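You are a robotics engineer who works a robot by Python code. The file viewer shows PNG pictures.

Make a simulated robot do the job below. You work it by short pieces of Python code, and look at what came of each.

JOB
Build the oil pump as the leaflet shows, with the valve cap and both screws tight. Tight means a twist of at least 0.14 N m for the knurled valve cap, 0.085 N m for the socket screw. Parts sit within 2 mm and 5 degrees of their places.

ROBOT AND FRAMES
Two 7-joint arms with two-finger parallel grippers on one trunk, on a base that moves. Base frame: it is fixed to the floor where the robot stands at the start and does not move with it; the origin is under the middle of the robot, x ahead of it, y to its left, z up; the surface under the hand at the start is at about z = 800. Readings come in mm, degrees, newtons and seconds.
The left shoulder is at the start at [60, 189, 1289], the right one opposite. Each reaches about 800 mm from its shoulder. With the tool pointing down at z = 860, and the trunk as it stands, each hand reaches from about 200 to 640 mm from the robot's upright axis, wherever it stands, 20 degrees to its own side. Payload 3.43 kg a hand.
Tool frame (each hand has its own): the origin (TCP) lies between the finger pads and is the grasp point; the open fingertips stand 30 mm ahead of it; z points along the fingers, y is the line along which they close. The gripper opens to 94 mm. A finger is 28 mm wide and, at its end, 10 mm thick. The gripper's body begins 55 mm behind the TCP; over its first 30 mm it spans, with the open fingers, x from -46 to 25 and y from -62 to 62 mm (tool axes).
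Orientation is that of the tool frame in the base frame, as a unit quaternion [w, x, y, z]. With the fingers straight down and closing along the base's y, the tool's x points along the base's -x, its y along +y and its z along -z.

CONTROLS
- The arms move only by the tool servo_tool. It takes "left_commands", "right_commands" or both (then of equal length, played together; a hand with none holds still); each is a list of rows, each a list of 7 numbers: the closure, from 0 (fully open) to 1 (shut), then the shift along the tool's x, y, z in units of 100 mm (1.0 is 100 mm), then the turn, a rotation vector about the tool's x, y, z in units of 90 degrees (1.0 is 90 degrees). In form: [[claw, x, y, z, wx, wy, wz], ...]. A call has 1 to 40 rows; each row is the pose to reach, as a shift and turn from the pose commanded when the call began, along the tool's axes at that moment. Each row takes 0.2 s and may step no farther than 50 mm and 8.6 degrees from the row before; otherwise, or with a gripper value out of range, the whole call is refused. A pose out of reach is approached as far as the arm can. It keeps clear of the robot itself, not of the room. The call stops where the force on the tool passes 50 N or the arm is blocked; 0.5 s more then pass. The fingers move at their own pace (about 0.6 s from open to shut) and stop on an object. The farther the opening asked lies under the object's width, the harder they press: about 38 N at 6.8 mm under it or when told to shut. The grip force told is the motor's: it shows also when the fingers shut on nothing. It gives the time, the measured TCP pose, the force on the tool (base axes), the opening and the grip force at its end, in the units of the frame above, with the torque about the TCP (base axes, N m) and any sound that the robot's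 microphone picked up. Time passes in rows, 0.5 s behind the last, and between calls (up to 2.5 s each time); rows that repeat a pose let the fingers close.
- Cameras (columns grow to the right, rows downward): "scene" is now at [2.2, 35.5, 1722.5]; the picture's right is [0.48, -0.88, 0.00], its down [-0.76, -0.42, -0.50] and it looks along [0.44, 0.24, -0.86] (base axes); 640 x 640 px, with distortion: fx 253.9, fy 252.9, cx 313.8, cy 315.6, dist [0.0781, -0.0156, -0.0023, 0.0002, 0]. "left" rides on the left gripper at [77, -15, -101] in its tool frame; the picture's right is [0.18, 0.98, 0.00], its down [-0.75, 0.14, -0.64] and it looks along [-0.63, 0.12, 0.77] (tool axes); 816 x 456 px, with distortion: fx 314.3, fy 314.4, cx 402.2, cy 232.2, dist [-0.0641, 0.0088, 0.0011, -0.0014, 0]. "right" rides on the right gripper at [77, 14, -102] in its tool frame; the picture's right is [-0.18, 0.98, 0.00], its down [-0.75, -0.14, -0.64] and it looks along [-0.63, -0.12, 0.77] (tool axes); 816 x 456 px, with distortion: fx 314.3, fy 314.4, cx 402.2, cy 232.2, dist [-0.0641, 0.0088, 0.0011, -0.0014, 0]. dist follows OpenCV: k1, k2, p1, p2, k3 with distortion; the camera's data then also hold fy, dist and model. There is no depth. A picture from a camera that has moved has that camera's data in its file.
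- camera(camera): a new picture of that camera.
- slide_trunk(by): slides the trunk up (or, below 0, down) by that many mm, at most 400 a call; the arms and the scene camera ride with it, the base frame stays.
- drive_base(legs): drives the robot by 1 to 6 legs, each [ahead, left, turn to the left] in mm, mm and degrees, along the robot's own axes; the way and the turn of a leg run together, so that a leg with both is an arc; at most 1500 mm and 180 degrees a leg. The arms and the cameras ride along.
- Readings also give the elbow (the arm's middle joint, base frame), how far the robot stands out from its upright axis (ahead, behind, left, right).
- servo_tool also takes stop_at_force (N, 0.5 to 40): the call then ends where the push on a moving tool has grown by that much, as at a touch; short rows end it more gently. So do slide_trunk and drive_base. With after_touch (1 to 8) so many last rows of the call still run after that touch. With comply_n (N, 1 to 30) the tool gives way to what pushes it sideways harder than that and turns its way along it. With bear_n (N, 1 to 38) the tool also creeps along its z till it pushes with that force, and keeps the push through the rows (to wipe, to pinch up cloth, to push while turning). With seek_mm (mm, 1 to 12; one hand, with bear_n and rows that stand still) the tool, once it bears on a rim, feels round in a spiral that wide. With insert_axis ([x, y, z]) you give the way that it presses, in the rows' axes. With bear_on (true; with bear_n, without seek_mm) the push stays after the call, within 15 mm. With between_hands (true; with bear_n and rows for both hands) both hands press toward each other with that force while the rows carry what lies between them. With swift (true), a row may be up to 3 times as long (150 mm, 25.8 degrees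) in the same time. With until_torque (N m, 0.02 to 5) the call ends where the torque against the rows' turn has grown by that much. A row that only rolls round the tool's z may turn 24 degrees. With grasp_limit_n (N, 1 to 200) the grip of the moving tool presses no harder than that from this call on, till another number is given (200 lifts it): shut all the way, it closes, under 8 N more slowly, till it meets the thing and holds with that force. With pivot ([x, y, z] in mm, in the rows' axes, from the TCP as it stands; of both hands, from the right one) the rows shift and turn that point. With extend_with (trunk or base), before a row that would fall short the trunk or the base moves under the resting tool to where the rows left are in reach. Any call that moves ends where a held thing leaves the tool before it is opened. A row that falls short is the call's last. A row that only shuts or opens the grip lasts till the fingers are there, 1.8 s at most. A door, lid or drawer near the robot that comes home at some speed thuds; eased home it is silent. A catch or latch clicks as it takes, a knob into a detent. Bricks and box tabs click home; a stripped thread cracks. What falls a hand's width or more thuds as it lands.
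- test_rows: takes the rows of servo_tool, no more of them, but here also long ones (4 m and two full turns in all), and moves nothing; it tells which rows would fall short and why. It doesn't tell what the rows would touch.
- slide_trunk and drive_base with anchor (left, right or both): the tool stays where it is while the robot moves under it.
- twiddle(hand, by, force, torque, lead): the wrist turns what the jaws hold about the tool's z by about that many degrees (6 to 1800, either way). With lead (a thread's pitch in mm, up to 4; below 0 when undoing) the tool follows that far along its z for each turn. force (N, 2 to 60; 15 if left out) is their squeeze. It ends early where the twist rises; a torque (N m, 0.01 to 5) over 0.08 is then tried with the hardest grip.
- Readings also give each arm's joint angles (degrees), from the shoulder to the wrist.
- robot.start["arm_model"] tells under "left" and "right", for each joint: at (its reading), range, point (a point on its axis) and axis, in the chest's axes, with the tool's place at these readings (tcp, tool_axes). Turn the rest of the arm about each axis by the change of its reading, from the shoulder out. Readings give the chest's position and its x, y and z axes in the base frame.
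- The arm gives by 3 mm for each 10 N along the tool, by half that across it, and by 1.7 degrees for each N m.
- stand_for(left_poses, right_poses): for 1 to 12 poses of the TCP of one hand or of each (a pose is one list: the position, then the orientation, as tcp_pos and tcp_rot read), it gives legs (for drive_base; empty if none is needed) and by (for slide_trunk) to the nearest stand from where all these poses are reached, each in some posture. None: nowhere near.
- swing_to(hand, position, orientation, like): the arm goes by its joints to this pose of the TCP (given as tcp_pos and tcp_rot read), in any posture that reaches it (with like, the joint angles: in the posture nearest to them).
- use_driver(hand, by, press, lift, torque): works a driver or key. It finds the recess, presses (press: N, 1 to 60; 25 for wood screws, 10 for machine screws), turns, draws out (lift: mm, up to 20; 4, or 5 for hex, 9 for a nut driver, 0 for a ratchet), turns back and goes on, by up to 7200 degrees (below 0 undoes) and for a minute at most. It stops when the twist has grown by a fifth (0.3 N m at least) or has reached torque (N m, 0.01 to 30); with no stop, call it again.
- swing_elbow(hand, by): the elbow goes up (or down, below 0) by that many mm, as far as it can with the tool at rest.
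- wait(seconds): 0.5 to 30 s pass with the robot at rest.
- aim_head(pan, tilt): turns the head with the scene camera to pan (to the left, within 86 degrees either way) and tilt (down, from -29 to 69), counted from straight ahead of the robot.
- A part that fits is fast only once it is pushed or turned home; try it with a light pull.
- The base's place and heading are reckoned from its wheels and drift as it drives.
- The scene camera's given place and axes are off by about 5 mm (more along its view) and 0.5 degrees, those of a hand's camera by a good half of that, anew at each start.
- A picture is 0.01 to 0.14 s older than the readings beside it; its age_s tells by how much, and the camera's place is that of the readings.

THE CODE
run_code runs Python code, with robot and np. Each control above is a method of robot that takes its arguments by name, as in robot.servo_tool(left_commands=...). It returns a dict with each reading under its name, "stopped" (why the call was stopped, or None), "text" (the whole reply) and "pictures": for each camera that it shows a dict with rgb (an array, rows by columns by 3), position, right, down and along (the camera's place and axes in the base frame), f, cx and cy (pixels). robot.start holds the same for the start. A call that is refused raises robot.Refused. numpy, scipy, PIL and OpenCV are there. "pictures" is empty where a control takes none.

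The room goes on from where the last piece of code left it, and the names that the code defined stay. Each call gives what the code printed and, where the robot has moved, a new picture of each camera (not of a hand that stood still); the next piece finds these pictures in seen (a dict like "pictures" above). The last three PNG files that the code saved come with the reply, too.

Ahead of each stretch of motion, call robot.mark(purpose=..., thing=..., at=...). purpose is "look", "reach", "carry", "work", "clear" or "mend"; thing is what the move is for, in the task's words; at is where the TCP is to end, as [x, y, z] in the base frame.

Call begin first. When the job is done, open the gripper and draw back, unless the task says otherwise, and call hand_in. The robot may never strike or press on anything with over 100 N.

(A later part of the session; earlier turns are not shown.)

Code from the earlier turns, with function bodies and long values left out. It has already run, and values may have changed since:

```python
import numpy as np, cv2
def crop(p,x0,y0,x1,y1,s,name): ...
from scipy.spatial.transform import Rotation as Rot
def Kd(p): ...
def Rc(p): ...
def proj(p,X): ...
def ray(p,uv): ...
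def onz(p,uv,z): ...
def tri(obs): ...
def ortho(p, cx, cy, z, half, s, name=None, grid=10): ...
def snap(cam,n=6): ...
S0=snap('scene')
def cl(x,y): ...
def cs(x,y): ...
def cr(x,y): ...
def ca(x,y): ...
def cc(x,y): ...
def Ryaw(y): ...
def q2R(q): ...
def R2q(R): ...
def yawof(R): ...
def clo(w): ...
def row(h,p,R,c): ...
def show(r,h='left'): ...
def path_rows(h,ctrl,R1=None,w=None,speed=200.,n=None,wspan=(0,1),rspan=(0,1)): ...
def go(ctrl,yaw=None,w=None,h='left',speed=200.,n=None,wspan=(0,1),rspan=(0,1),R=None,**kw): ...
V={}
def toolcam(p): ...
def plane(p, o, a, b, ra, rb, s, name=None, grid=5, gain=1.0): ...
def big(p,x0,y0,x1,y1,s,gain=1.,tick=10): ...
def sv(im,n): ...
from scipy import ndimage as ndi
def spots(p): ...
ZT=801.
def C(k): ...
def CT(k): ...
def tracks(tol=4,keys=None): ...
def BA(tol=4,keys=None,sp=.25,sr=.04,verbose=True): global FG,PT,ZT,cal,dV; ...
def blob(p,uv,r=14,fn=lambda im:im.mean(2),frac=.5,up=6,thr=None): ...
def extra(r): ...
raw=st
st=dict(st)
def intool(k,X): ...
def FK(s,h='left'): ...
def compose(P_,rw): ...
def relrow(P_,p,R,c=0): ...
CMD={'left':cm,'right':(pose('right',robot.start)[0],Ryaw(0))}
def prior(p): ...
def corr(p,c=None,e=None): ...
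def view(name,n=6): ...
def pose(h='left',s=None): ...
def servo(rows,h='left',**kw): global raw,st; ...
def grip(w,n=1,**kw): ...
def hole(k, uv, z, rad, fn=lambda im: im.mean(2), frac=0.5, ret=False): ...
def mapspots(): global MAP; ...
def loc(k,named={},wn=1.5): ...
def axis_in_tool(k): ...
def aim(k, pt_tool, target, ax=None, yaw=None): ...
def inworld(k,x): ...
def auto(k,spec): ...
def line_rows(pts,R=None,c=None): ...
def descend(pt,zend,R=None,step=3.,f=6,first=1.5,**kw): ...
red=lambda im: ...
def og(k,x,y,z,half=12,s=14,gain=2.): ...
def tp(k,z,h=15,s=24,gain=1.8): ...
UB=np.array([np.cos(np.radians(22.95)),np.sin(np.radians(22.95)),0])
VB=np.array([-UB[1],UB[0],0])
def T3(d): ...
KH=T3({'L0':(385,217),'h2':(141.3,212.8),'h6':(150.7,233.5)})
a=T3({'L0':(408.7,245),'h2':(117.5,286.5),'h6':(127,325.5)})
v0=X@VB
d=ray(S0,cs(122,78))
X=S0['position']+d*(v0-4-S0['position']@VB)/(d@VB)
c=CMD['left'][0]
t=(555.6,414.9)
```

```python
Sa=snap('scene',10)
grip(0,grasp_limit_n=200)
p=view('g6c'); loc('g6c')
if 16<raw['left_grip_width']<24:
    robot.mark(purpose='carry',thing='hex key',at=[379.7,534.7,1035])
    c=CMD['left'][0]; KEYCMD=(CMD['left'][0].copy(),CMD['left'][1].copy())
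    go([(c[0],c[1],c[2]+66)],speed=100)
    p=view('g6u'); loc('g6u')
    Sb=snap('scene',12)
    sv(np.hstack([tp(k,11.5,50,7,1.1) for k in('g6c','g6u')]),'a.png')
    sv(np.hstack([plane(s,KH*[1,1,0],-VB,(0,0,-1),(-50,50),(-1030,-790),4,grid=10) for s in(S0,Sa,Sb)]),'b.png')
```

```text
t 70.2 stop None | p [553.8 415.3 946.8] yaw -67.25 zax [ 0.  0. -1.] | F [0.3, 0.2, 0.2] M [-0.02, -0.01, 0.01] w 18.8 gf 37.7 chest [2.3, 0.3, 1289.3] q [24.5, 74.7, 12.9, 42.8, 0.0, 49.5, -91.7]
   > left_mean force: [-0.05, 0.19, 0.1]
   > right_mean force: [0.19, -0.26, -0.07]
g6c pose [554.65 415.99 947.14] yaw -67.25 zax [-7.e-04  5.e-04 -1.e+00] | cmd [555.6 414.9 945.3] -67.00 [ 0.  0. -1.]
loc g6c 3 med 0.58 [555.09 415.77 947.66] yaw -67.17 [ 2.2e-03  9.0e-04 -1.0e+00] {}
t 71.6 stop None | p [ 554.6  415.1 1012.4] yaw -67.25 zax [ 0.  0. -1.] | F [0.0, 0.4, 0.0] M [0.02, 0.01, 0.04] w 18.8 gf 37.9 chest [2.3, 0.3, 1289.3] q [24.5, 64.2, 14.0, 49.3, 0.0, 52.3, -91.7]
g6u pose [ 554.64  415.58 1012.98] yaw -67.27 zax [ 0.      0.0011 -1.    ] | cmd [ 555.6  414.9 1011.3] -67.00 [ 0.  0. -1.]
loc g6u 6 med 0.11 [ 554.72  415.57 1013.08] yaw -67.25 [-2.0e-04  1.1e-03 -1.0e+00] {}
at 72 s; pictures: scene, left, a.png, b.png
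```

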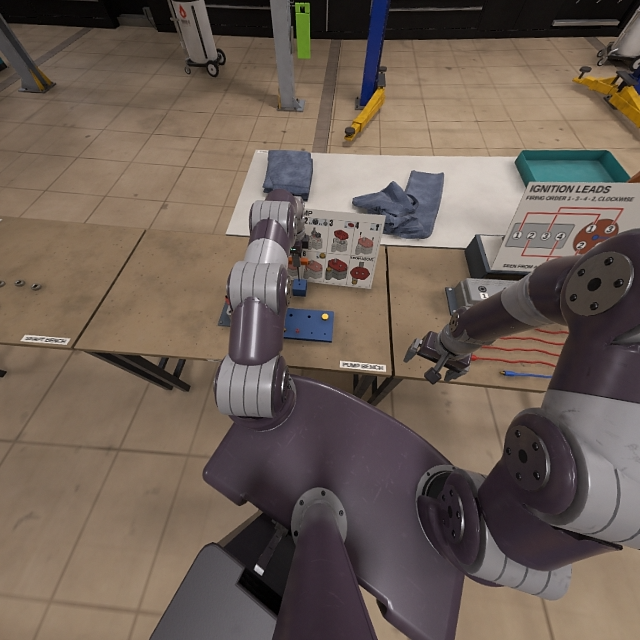

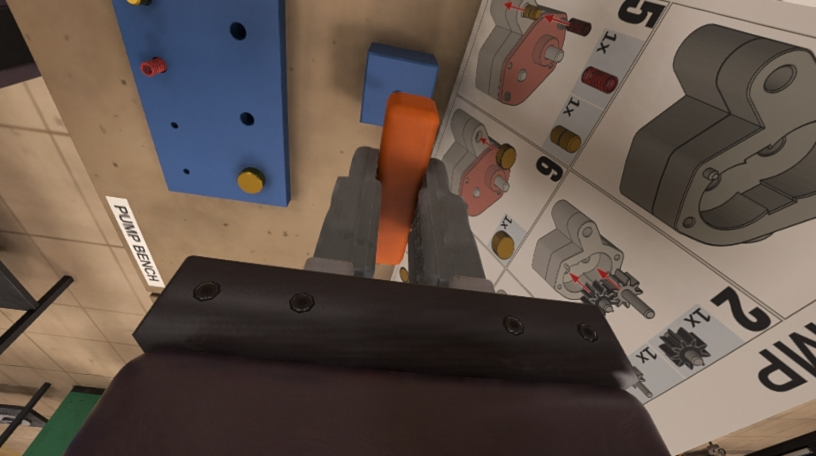

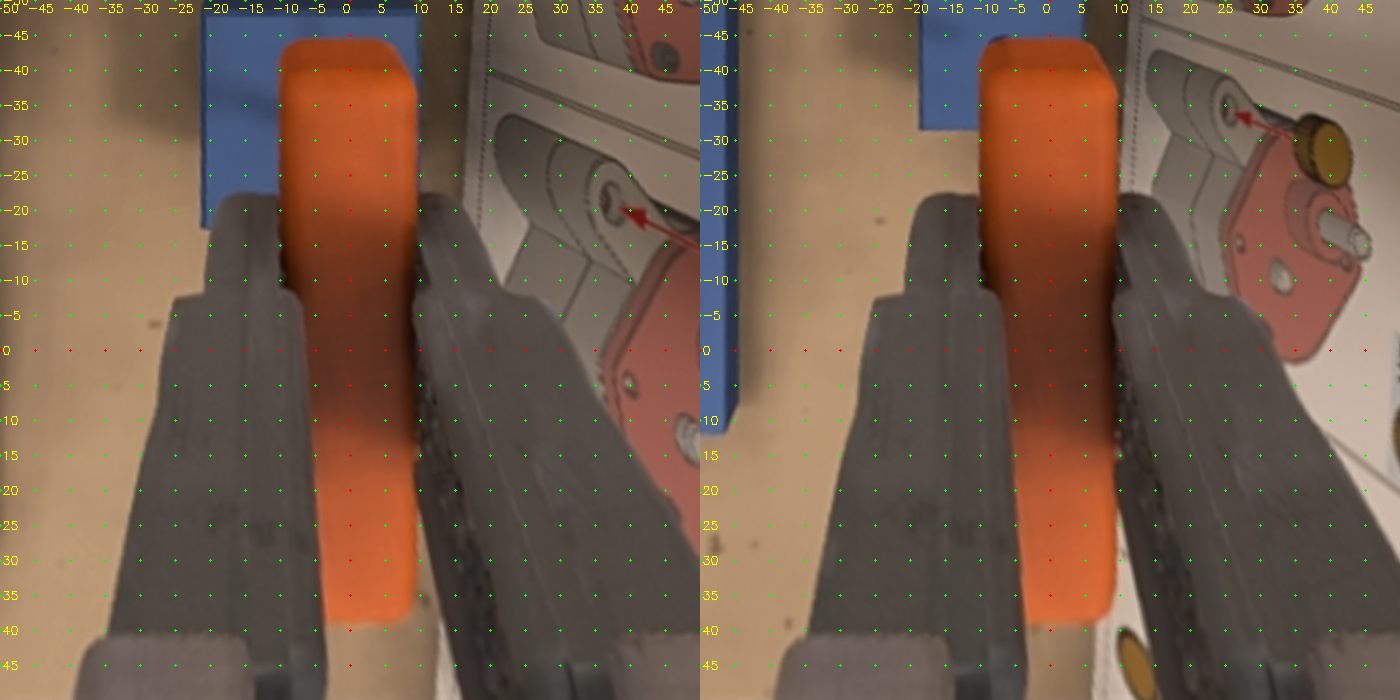

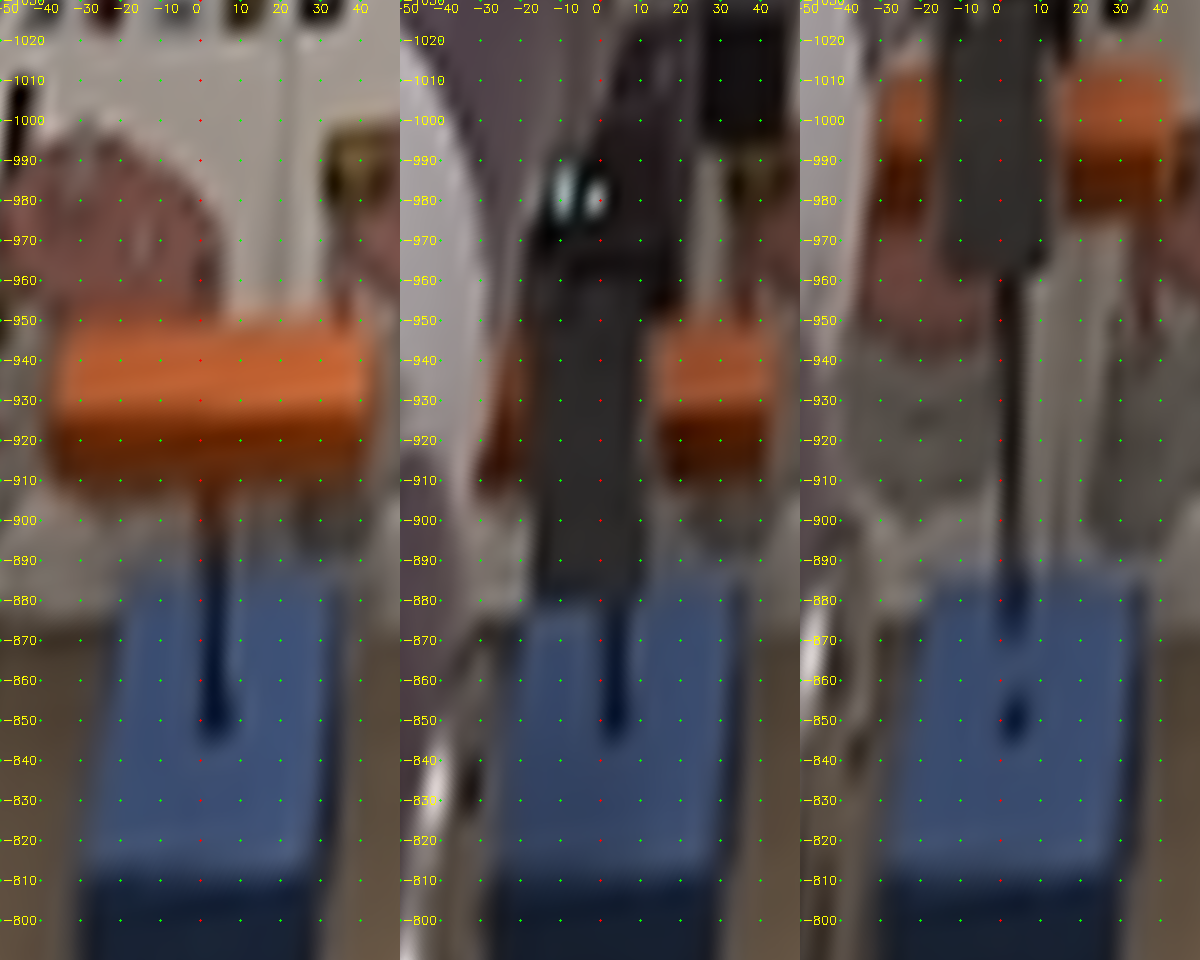

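```python
ktip=np.array([0.3,-0.2,140.5])
c=CMD['left'][0]; t=(380.5,534.4)
go([(c[0]-15,c[1]+10,1062),(t[0],t[1],1068),(t[0],t[1],1035)],yaw=100,speed=200,n=28,rspan=(0,1)) if False else None
rows=path_rows('left',[(c[0]-15,c[1]+10,1062),(t[0],t[1],1068),(t[0],t[1],1035)],Ryaw(90),None,n=22)
tot=rows[-1][6]
prof=np.cumsum(np.minimum(1,np.minimum(np.arange(1,23),np.arange(22,0,-1))/4.)); prof/=prof[-1]
for rw,f_ in zip(rows,prof): rw[6]=float(tot*f_)
print(tot*90,np.abs(np.diff(prof)*tot*90).max(),robot.test_rows(left_commands=rows)['text'])
r=servo(rows); print([l for l in r['text'].split('\n') if 'allow' in l])
p=view('k1'); loc('k1'); print(inworld('k1',ktip),PT['scrR'])
```

```text
-156.99999999999994 8.263157894736848 every row is in reach
t 76.5 stop None | p [ 379.3  534.2 1036. ] yaw 90.08 zax [ 0.     -0.0057 -1.    ] | F [0.4, -0.3, 0.1] M [0.02, -0.01, 0.01] w 18.8 gf 38.0 chest [1.0, 0.9, 1289.3] q [47.3, 43.3, 25.6, 71.6, 0.1, 39.5, 42.7]
["left joints allow a turn about the tool's z of: [210.0, -130.0]"]
k1 pose [ 379.81  534.3  1036.24] yaw 90.11 zax [-5.0e-04 -5.1e-03 -1.0e+00] | cmd [ 380.5  534.4 1035. ] 90.00 [ 0.  0. -1.]
loc k1 22 med 0.11 [ 379.76  534.26 1036.87] yaw 89.95 [-7.0e-04 -3.9e-03 -1.0e+00] {}
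[379.86 533.41 896.37] [379.67315379 534.66517337 869.0176674 ]
at 76 s; pictures: scene, left
```

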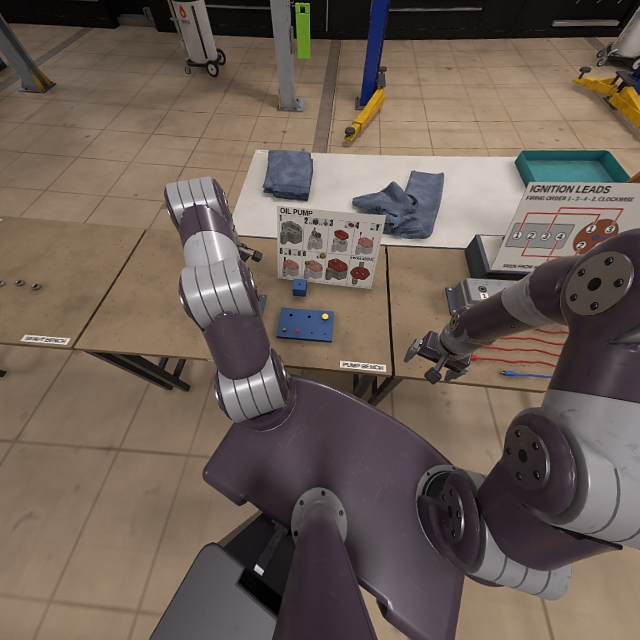

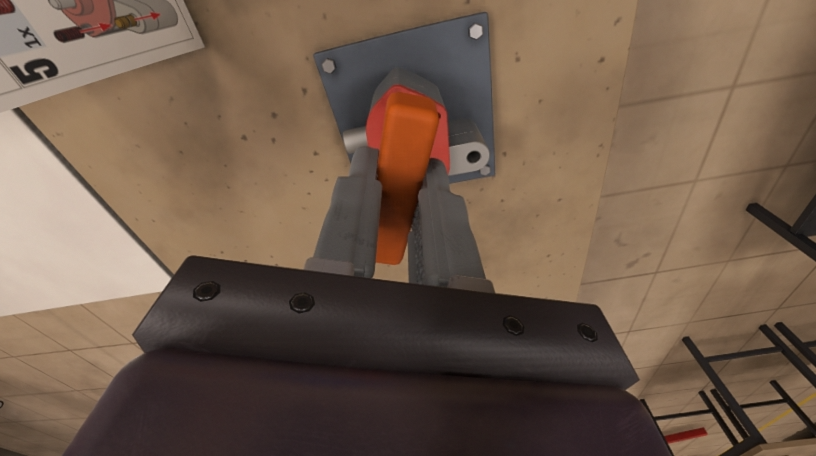

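```python
pt,R=aim('k1',ktip,(379.7,534.55,893.8))
go([pt],n=1)
p=view('k1b'); loc('k1b'); print(inworld('k1b',ktip))
robot.mark(purpose='work',thing='first socket screw',at=[379.7,534.6,1019])
def call(fn,**kw):
    global st,raw
    r=fn(**kw); st={**st,**r}; raw=st; show(st); extra(r); CMD['left']=pose('left',raw); return r
r=call(robot.use_driver,hand='left',by=3000,press=10,lift=5,torque=0.18)
p=view('k2'); loc('k2'); print(inworld('k2',ktip))
sv(np.hstack([tp(k,11.5,50,7,1.1) for k in('k1','k2')]),'a.png')
```

```text
t 77.6 stop None | p [ 379.4  536.  1033.9] yaw 90.00 zax [-0.0028 -0.0057 -1.    ] | F [-0.2, 1.2, 0.0] M [0.01, 0.02, 0.0] w 18.8 gf 37.9 chest [1.0, 0.9, 1289.3] q [47.4, 43.7, 25.7, 71.4, 0.1, 39.3, 42.5]
k1b pose [ 379.41  535.99 1034.43] yaw 90.03 zax [-0.0023 -0.0053 -1.    ] | cmd [ 380.34  535.54 1032.43] 90.00 [ 0.  0. -1.]
loc k1b 22 med 0.10 [ 379.38  535.25 1034.51] yaw 89.98 [-0.0019 -0.0051 -1.    ] {}
[379.31 534.22 894.01]
t 133.7 stop None | p [ 378.3  534.3 1029.6] yaw -91.78 zax [ 0.0055 -0.0086 -0.9999] | F [-0.6, 0.1, 0.2] M [0.0, 0.02, 0.01] w 18.8 gf 38.0 chest [0.8, 0.9, 1289.3] q [47.6, 43.4, 27.2, 70.2, 0.7, 39.3, -139.9]
   > turned: 562.0
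k2 pose [ 378.54  535.38 1030.4 ] yaw -91.76 zax [ 0.0039 -0.0074 -1.    ] | cmd [ 378.3  534.3 1029.6] -91.78 [ 0.0055 -0.0086 -0.9999]
loc k2 12 med 0.20 [ 378.92  535.48 1030.7 ] yaw -91.84 [ 0.0015 -0.0076 -1.    ] {}
[378.95 534.71 890.2 ]
at 134 s; pictures: scene, left, a.png
```

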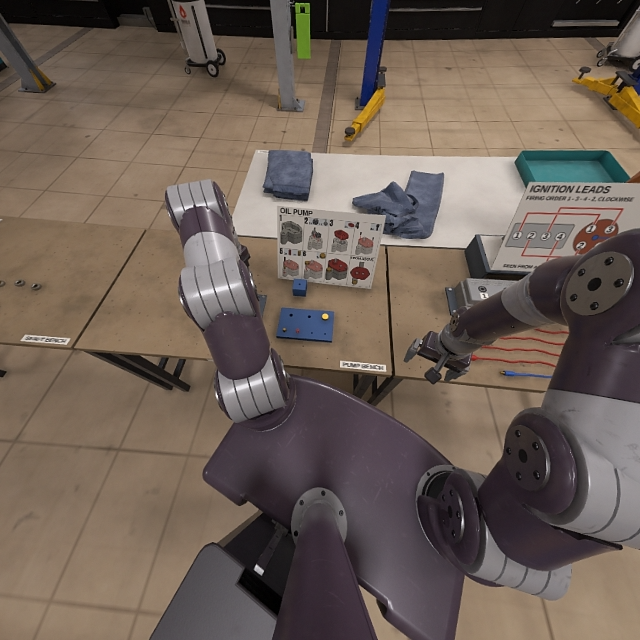

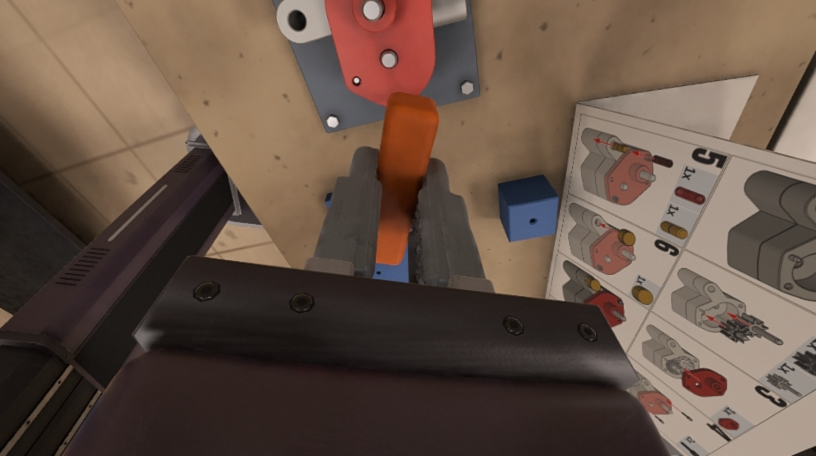

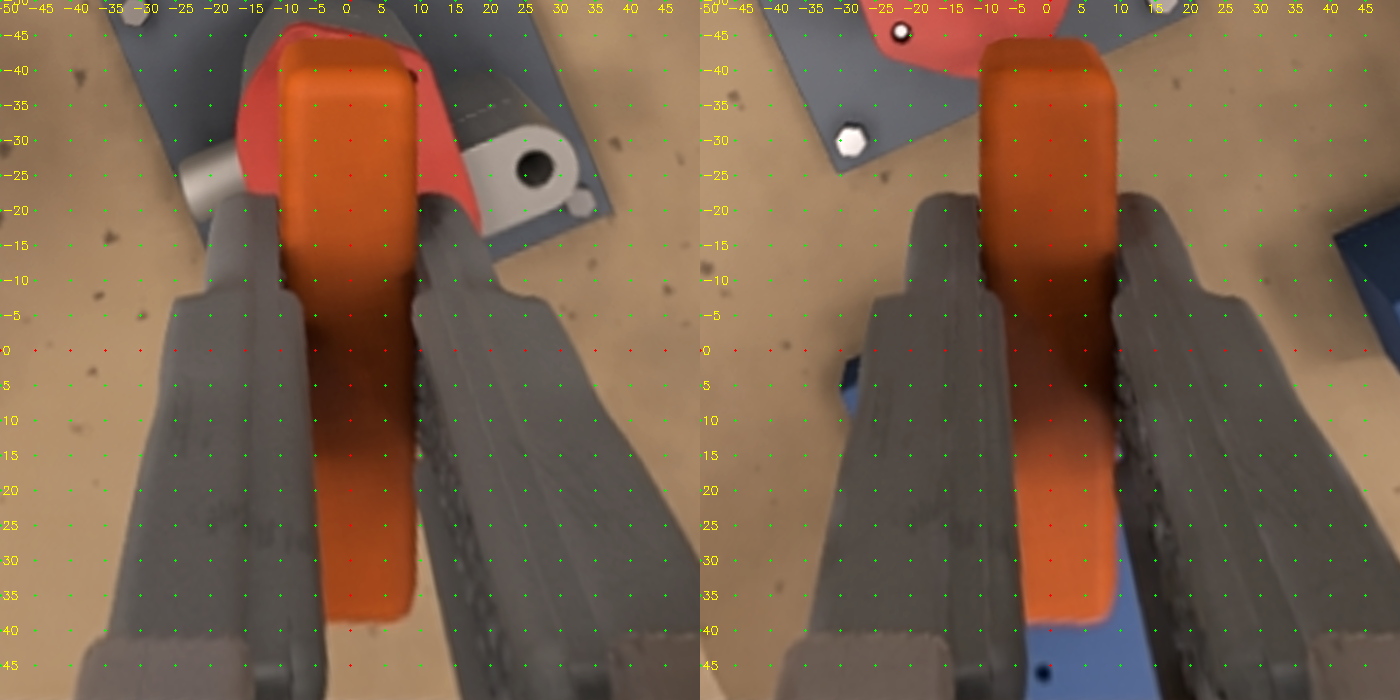

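```python
print(r['text'])
def roll_rows(deg,dz=0,c=1,mx=23.5):
    n=2
    while True:
        w_=np.minimum(1,np.minimum(np.arange(1,n+1),np.arange(n,0,-1))/2.); f_=np.cumsum(w_)/w_.sum()
        if abs(deg)*w_.max()/w_.sum()<=mx: break
        n+=1
    return [[c,0,0,dz/100*x,0,0,deg/90*x] for x in f_]
robot.mark(purpose='work',thing='first socket screw',at=[379.7,534.6,1019])
rows=roll_rows(-300)
for rw in rows: rw[3]=-0.015
servo(rows)
p=view('k3'); loc('k3'); print(inworld('k3',ktip))
```

```text
time: 133.7
left_tcp_pos: [378.3, 534.3, 1029.6]
left_tcp_rot: [0.005, 0.718, 0.696, -0.001]
left_ft_force: [-0.6, 0.1, 0.2]
left_moment: [0.0, 0.02, 0.01]
left_grip_width: 18.8
left_grip_force: 38.0
left_joint angles: [47.6, 43.4, 27.2, 70.2, 0.7, 39.3, -139.9]
left_elbow: [241.7, 386.3, 1426.8]
right_tcp_pos: [345.5, -109.4, 1084.7]
right_tcp_rot: [-0.001, 0.0, 1.0, -0.001]
right_ft_force: [-0.3, -0.2, -0.1]
right_moment: [-0.04, 0.03, -0.02]
right_grip_width: 94.0
right_grip_force: 0.1
right_joint angles: [-15.4, 23.0, 14.5, 126.6, -0.1, 16.0, 15.5]
right_elbow: [240.1, -138.1, 1539.8]
trunk travel left (down, up): [-861.0, 129.0]
robot x, y, heading: [3.3, 0.2, -0.1]
stands out: [432.0, 230.0, 640.0, 268.0]
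chest position: [0.8, 0.9, 1289.3]
chest axes: [[1.0, 0.0, -0.0014], [0.0, 1.0, -0.0014], [0.0014, 0.0014, 1.0]]
head pan, tilt: [28.9, 59.7]
turned: 562.0
t 136.9 stop None | p [ 377.4  535.1 1030.4] yaw -151.98 zax [ 0.0078 -0.0063 -0.9999] | F [-0.1, -0.3, -0.4] M [-0.01, 0.0, -0.02] w 18.8 gf 37.5 chest [1.0, 0.9, 1289.3] q [47.8, 43.3, 26.7, 71.0, 1.1, 38.9, 159.4]
k3 pose [ 378.43  535.43 1031.39] yaw -151.98 zax [ 0.0089 -0.006  -0.9999] | cmd [ 378.29  534.31 1031.1 ] -151.78 [ 0.0055 -0.0086 -0.9999]
loc k3 23 med 0.18 [ 378.55  535.78 1032.07] yaw -152.06 [ 0.0081 -0.0076 -0.9999] {}
[379.85 535.04 891.58]
at 137 s; pictures: scene, left
```

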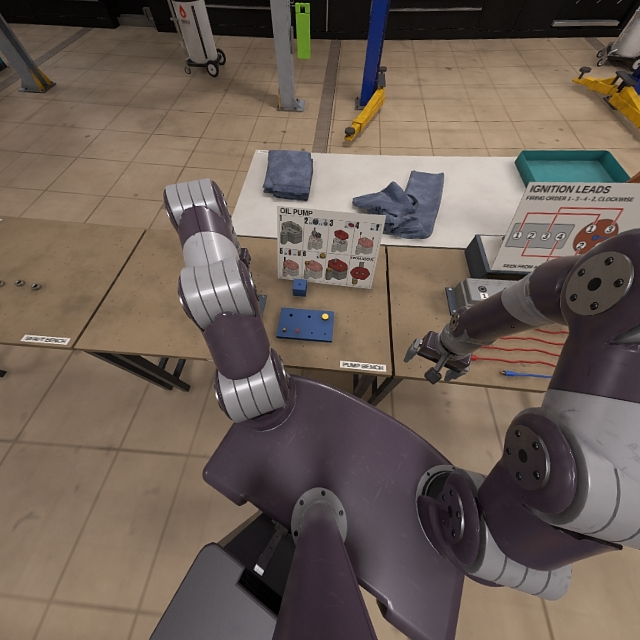

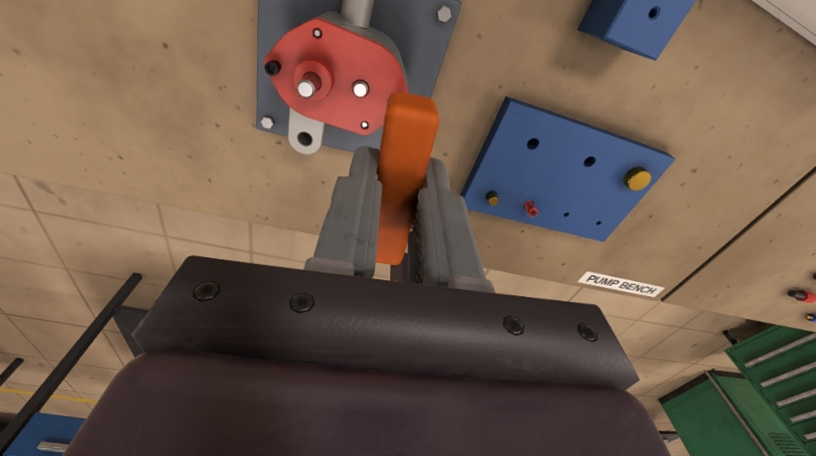

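```python
r=call(robot.use_driver,hand='left',by=3000,press=10,lift=5,torque=0.18)
p=view('k4'); loc('k4'); print(inworld('k4',ktip))
sv(np.hstack([tp(k,11.5,50,7,1.1) for k in('k1','k4')]),'a.png')
```

```text
t 198.5 stop None | p [ 378.6  534.3 1028.3] yaw -85.22 zax [ 0.0017 -0.007  -1.    ] | F [-0.6, 0.1, -0.8] M [0.03, -0.01, 0.0] w 18.8 gf 37.9 chest [0.9, 0.7, 1289.3] q [47.5, 43.8, 27.0, 70.3, 0.5, 39.1, -133.1]
   > turned: 421.0
k4 pose [ 378.82  534.2  1028.93] yaw -85.19 zax [ 9.0e-04 -6.5e-03 -1.0e+00] | cmd [ 378.6  534.3 1028.3] -85.22 [ 0.0017 -0.007  -1.    ]
loc k4 18 med 0.16 [ 378.73  535.15 1029.17] yaw -85.32 [ 9.0e-04 -5.3e-03 -1.0e+00] {}
[378.63 534.68 888.67]
at 199 s; pictures: scene, left, a.png
```

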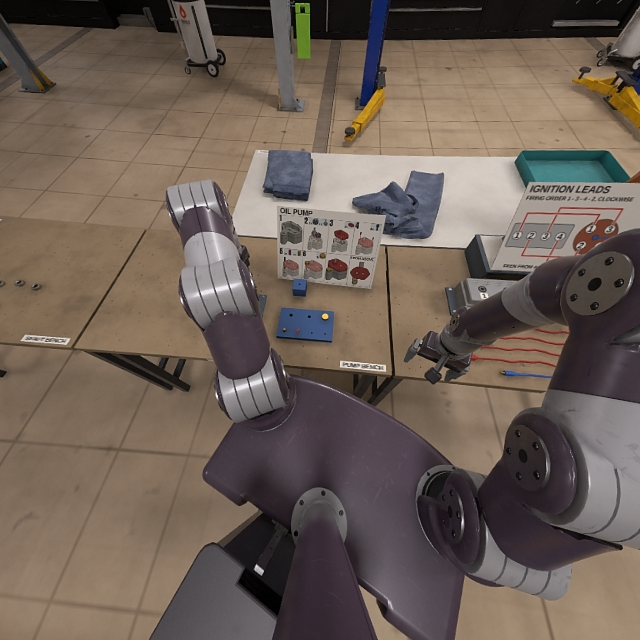

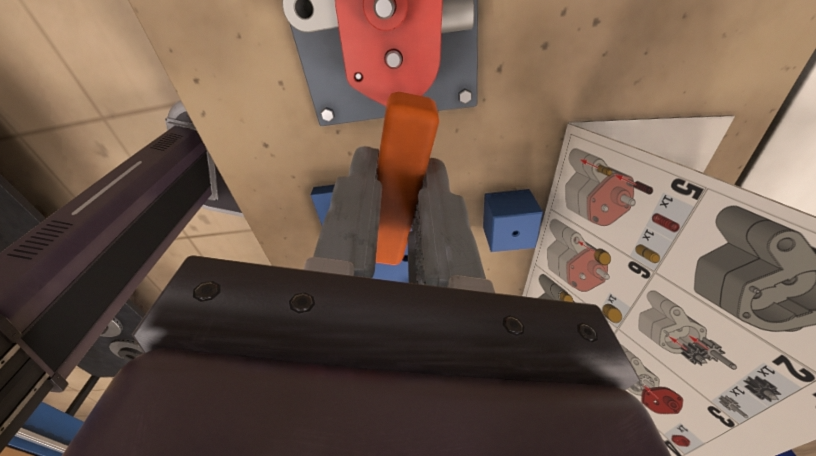

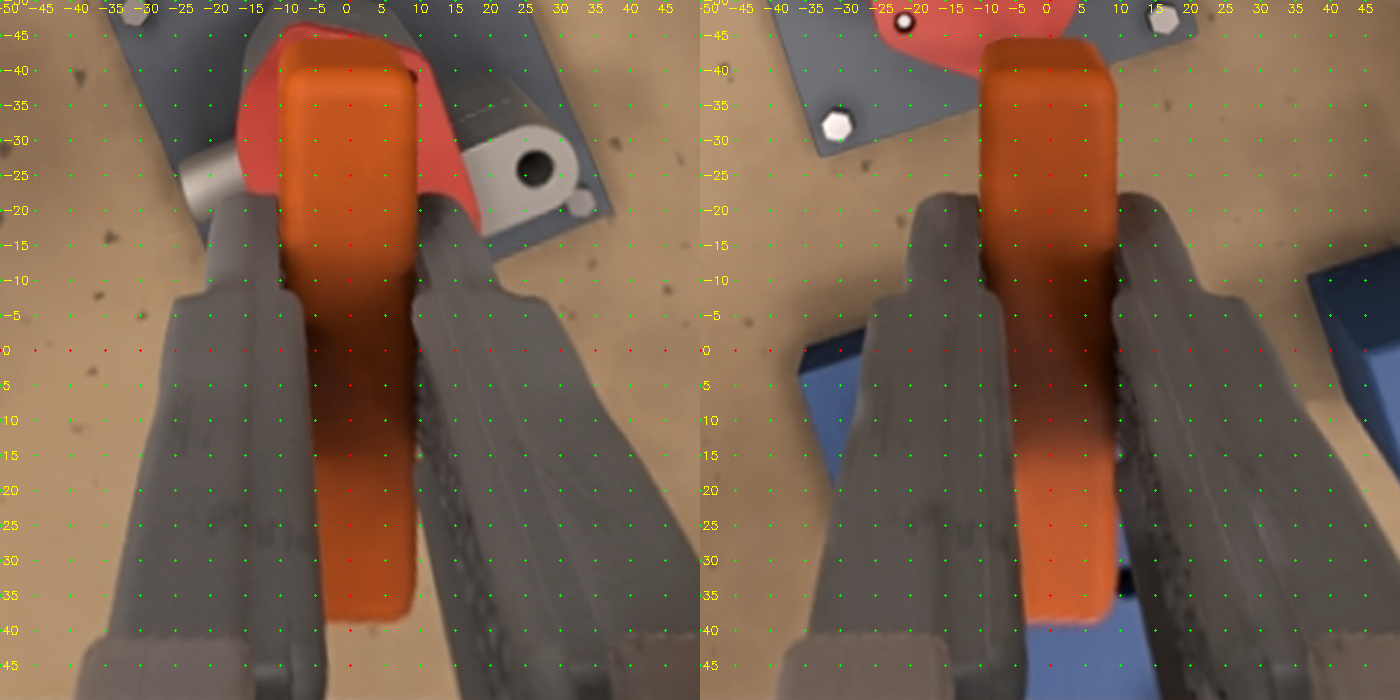

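```python
r=call(robot.use_driver,hand='left',by=3000,press=10,lift=5,torque=0.18)
p=view('k5'); loc('k5'); print(inworld('k5',ktip))
```

```text
t 224.1 stop the twist has grown | p [ 380.1  533.8 1021.2] yaw -7.22 zax [-0.0039  0.0022 -1.    ] | F [-0.8, -0.6, 1.2] M [-0.08, -0.01, -0.02] w 18.8 gf 37.6 chest [1.2, 0.8, 1289.2] q [47.1, 44.8, 26.8, 70.1, -0.2, 38.2, -54.0]
   > turned: 395.0
k5 pose [ 380.2   534.8  1022.14] yaw -7.19 zax [-0.0041  0.0022 -1.    ] | cmd [ 380.1  533.8 1021.2] -7.22 [-0.0039  0.0022 -1.    ]
loc k5 23 med 0.10 [ 380.33  534.56 1022.28] yaw -7.14 [-0.0044  0.0014 -1.    ] {}
[379.39 534.6  881.78]
at 224 s; pictures: scene, left
```

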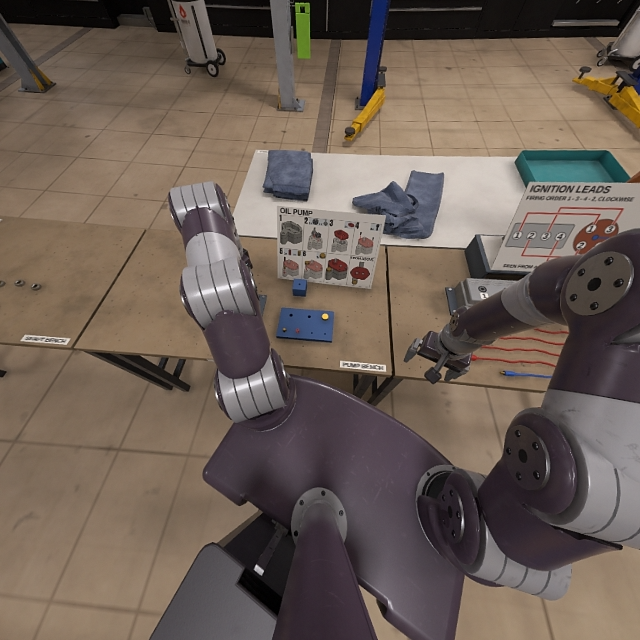

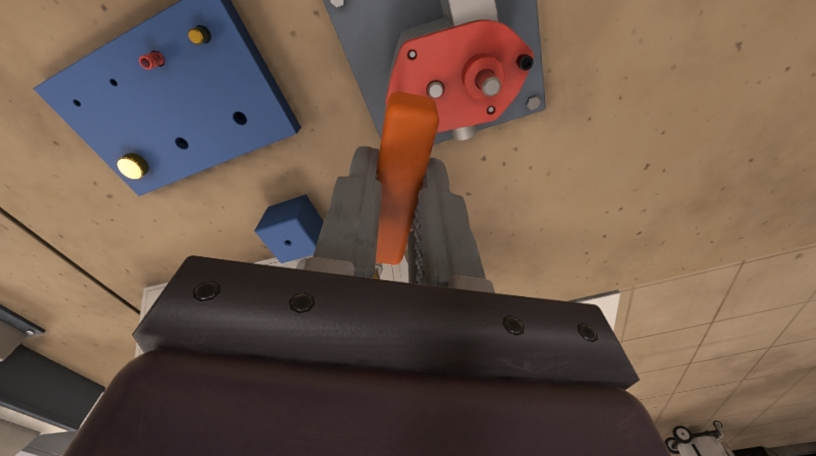

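```python
rows=[[1,0,0,0.02*min(1,(i+1)/2),0,0,1.0*(i+1)/90] for i in range(25)]
y0=yawof(CMD['left'][1])
r=call(robot.servo_tool,left_commands=rows,until_torque=0.14)
print('turned',y0-yawof(CMD['left'][1]))
p=view('k6'); loc('k6'); print(inworld('k6',ktip))
```

```text
t 226.1 stop stopped in row 9 (left hand): the torque grew by the amount asked; the commanded pose is now the measured one | p [ 379.3  533.4 1020.8] yaw -13.67 zax [ 0.0042  0.0015 -1.    ] | F [-0.1, -0.7, -0.6] M [-0.08, 0.06, 0.02] w 18.8 gf 38.0 chest [0.9, 0.7, 1289.2] q [47.2, 44.5, 27.0, 70.4, 0.0, 37.7, -60.8]
   > stopped in row 9 (left hand): the torque grew by the amount asked; the commanded pose is now the measured one
turned 6.443194717302158
k6 pose [ 379.26  533.8  1022.4 ] yaw -13.62 zax [ 0.0027  0.0016 -1.    ] | cmd [ 379.3  533.4 1020.8] -13.67 [ 0.0042  0.0015 -1.    ]
loc k6 27 med 0.11 [ 379.4   534.16 1022.23] yaw -13.61 [ 0.0025  0.0037 -1.    ] {}
[379.41 534.55 881.73]
at 226 s; pictures: scene, left
```

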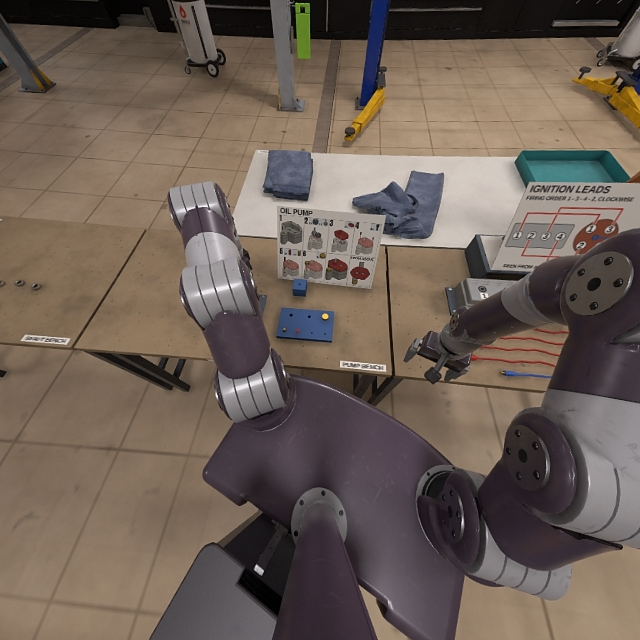

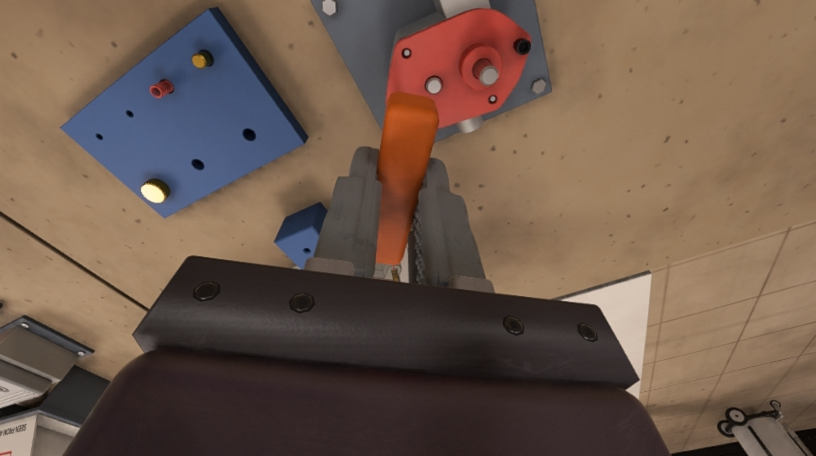

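```python
q=C('k6'); CMD['left']=(q['pt']*.5+CMD['left'][0]*.5,Rot.from_matrix([q['Rt'],CMD['left'][1]]).mean().as_matrix())
robot.mark(purpose='carry',thing='hex key',at=[343,621.4,1035.5])
c=CMD['left'][0]; t=(343.6,621.0)
go([(c[0],c[1],1045),(c[0],c[1],1076),(t[0],t[1],1080),(t[0],t[1],1056),(t[0],t[1],1035)],yaw=45,speed=130,n=15,rspan=(.12,1))
p=view('k7'); loc('k7'); print(inworld('k7',ktip),PT['scrL'])
sv(np.hstack([og('k7',379.7,534.7,z,12,20,2) for z in(883,885,888)]),'a.png')
sv(np.hstack([og(k,343,621.4,888.3,12,20,2) for k in('k3','k5','i5o')]),'b.png')
```

```text
t 227.5 stop stopped in row 5 (left hand): the force on the tool passed its limit at 53 N (the readings are from after the stop); the commanded pose is now the measured one | p [ 377.2  531.2 1027.9] yaw -12.40 zax [ 0.0073  0.0113 -0.9999] | F [0.0, -0.2, -0.7] M [-0.03, 0.0, -0.02] w 18.8 gf 38.0 chest [0.6, 1.2, 1289.6] q [47.1, 42.9, 27.4, 71.7, -0.1, 37.2, -59.5]
   > stops so far: 1, the hardest at 53 N
   > stopped in row 5 (left hand): the force on the tool passed its limit at 53 N (the readings are from after the stop); the commanded pose is now the measured one
   (commanded place re-read)
k7 pose [ 377.46  531.5  1028.56] yaw -12.41 zax [ 0.0064  0.0101 -0.9999] | cmd [ 377.2  531.2 1027.9] 45.00 [ 0.  0. -1.]
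loc k7 29 med 0.12 [ 377.23  530.77 1029.87] yaw -12.43 [ 0.0071  0.0106 -0.9999] {}
[377.89 532.12 889.38] [342.9534787  621.40808181 868.95974691]
at 227 s; hardest force stop 53 N; pictures: scene, left, a.png, b.png
```

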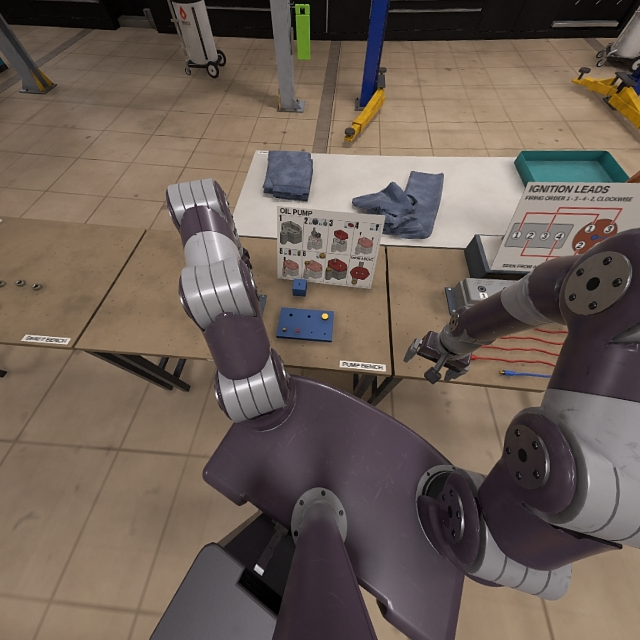

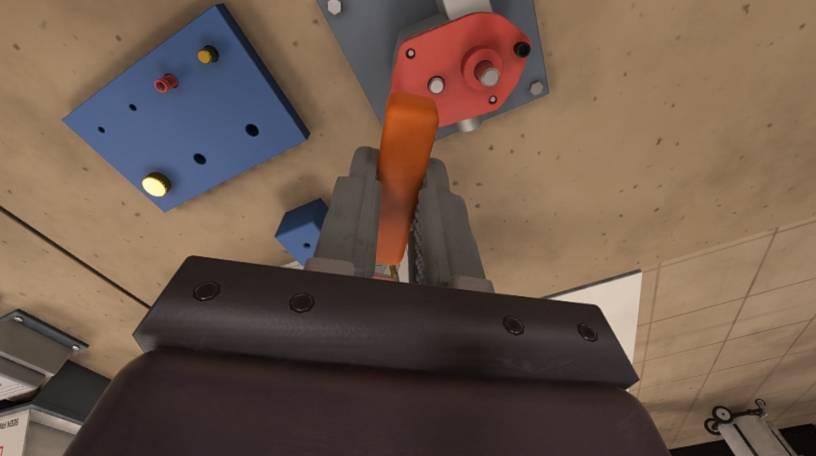

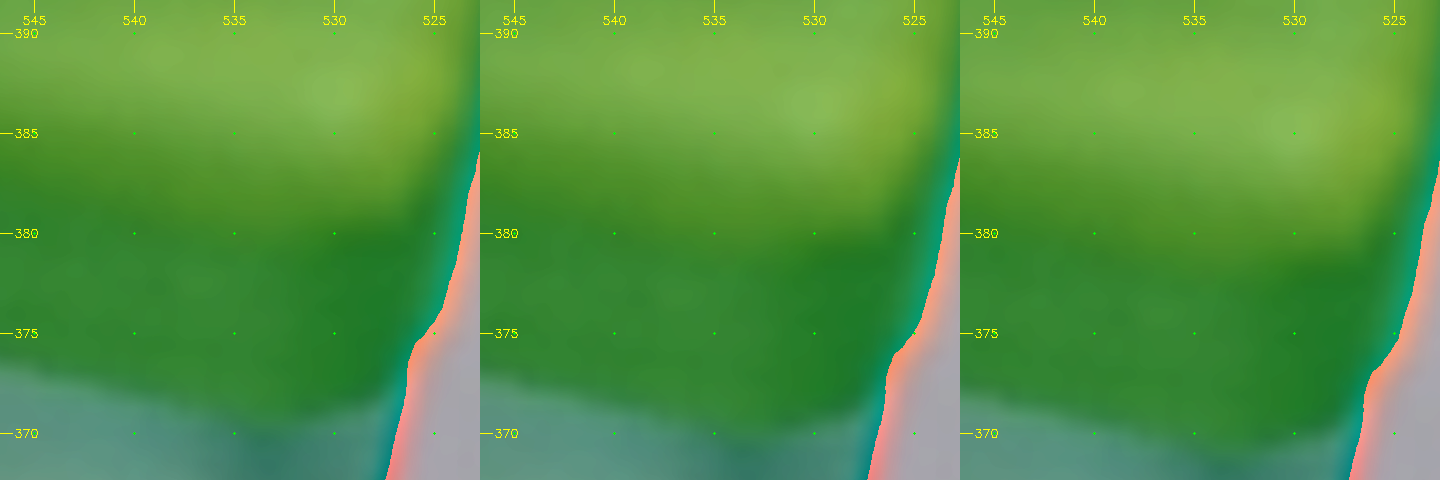

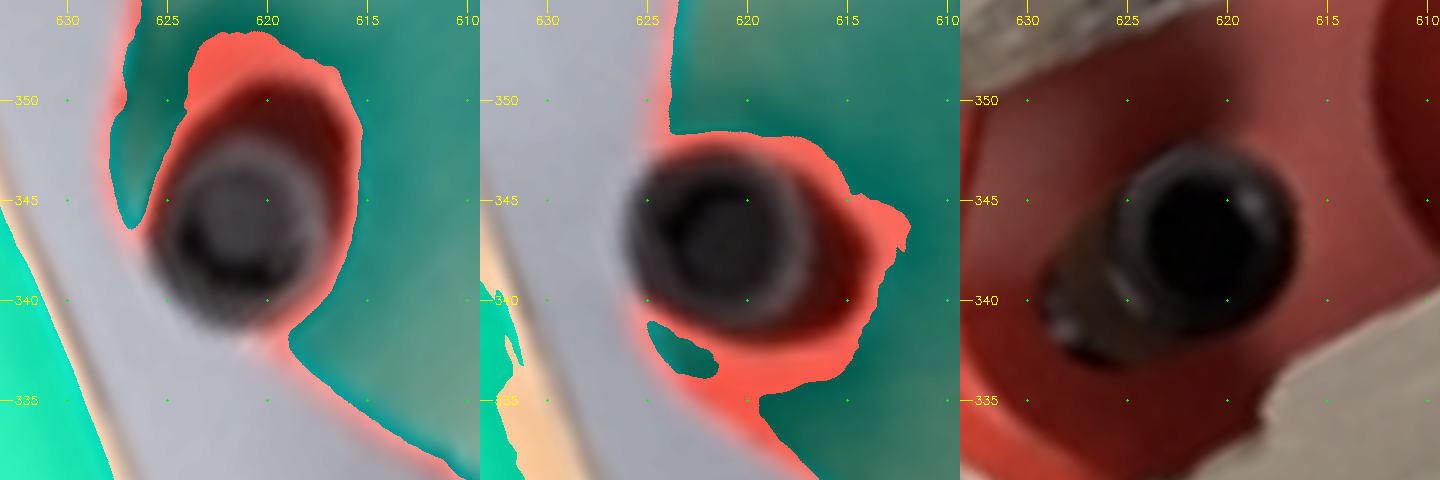

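```python
sv(np.hstack([tp(k,11.5,50,7,1.1) for k in('k6','k7')]),'a.png')
sv(np.hstack([big(V[k],360,80,450,275,5,1.2) for k in('k1','k6','k7')]),'b.png')
def omask(k):
    im=V[k]['rgb'].astype(float); r_,g_,b_=im[...,0],im[...,1],im[...,2]
    return (r_>1.6*g_)&(g_>1.25*b_)
for k in('k1','k2','k4','k5','k6','k7'):
    im=tp(k,11.5,50,10,1.).astype(float); m=(im[...,0]>1.6*im[...,1])&(im[...,1]>1.3*im[...,2]); m=ndi.binary_opening(ndi.binary_closing(m,iterations=3),iterations=4)
    lab,_=ndi.label(m); m=lab==lab[250,520]
    col=np.nonzero(m[:,510:530].mean(1)>.5)[0]; rw=np.nonzero(m[160:190].mean(0)>.5)[0]
    print(k,col.min()/10-50,col.max()/10-50,rw.min()/10-50,rw.max()/10-50)
print(raw['text'])
```

```text
k1 -44.9 38.900000000000006 -10.700000000000003 9.799999999999997
k2 -44.5 38.3 -10.100000000000001 9.600000000000001
k4 -44.6 38.2 -10.100000000000001 9.5
k5 -44.9 38.599999999999994 -10.100000000000001 9.5
k6 -44.9 38.7 -10.100000000000001 9.399999999999999
k7 -44.9 38.7 -10.100000000000001 9.399999999999999
time: 227.5
left_tcp_pos: [377.2, 531.2, 1027.9]
left_tcp_rot: [0.003, 0.108, 0.994, 0.006]
left_ft_force: [0.0, -0.2, -0.7]
left_moment: [-0.03, 0.0, -0.02]
left_grip_width: 18.8
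left_grip_force: 38.0
left_joint angles: [47.1, 42.9, 27.4, 71.7, -0.1, 37.2, -59.5]
left_elbow: [242.5, 389.9, 1429.0]
right_tcp_pos: [345.7, -109.8, 1084.2]
right_tcp_rot: [-0.001, 0.0, 1.0, -0.001]
right_ft_force: [-0.5, 0.7, -0.3]
right_moment: [-0.03, -0.02, -0.03]
right_grip_width: 94.0
right_grip_force: 0.0
right_joint angles: [-15.5, 23.2, 14.5, 126.4, -0.2, 16.0, 15.6]
right_elbow: [238.7, -142.7, 1540.1]
left joints allow a turn about the tool's z of: [110.0, -230.0]
trunk travel left (down, up): [-860.0, 130.0]
robot x, y, heading: [3.1, -0.1, -0.1]
stands out: [431.0, 230.0, 584.0, 268.0]
chest position: [0.6, 1.2, 1289.6]
chest axes: [[1.0, 0.0, -0.0011], [0.0, 1.0, -0.0009], [0.0011, 0.0009, 1.0]]
head pan, tilt: [28.9, 59.7]
stops so far: 1, the hardest at 53 N
stopped in row 5 (left hand): the force on the tool passed its limit at 53 N (the readings are from after the stop); the commanded pose is now the measured one
at 227 s; pictures: a.png, b.png
```

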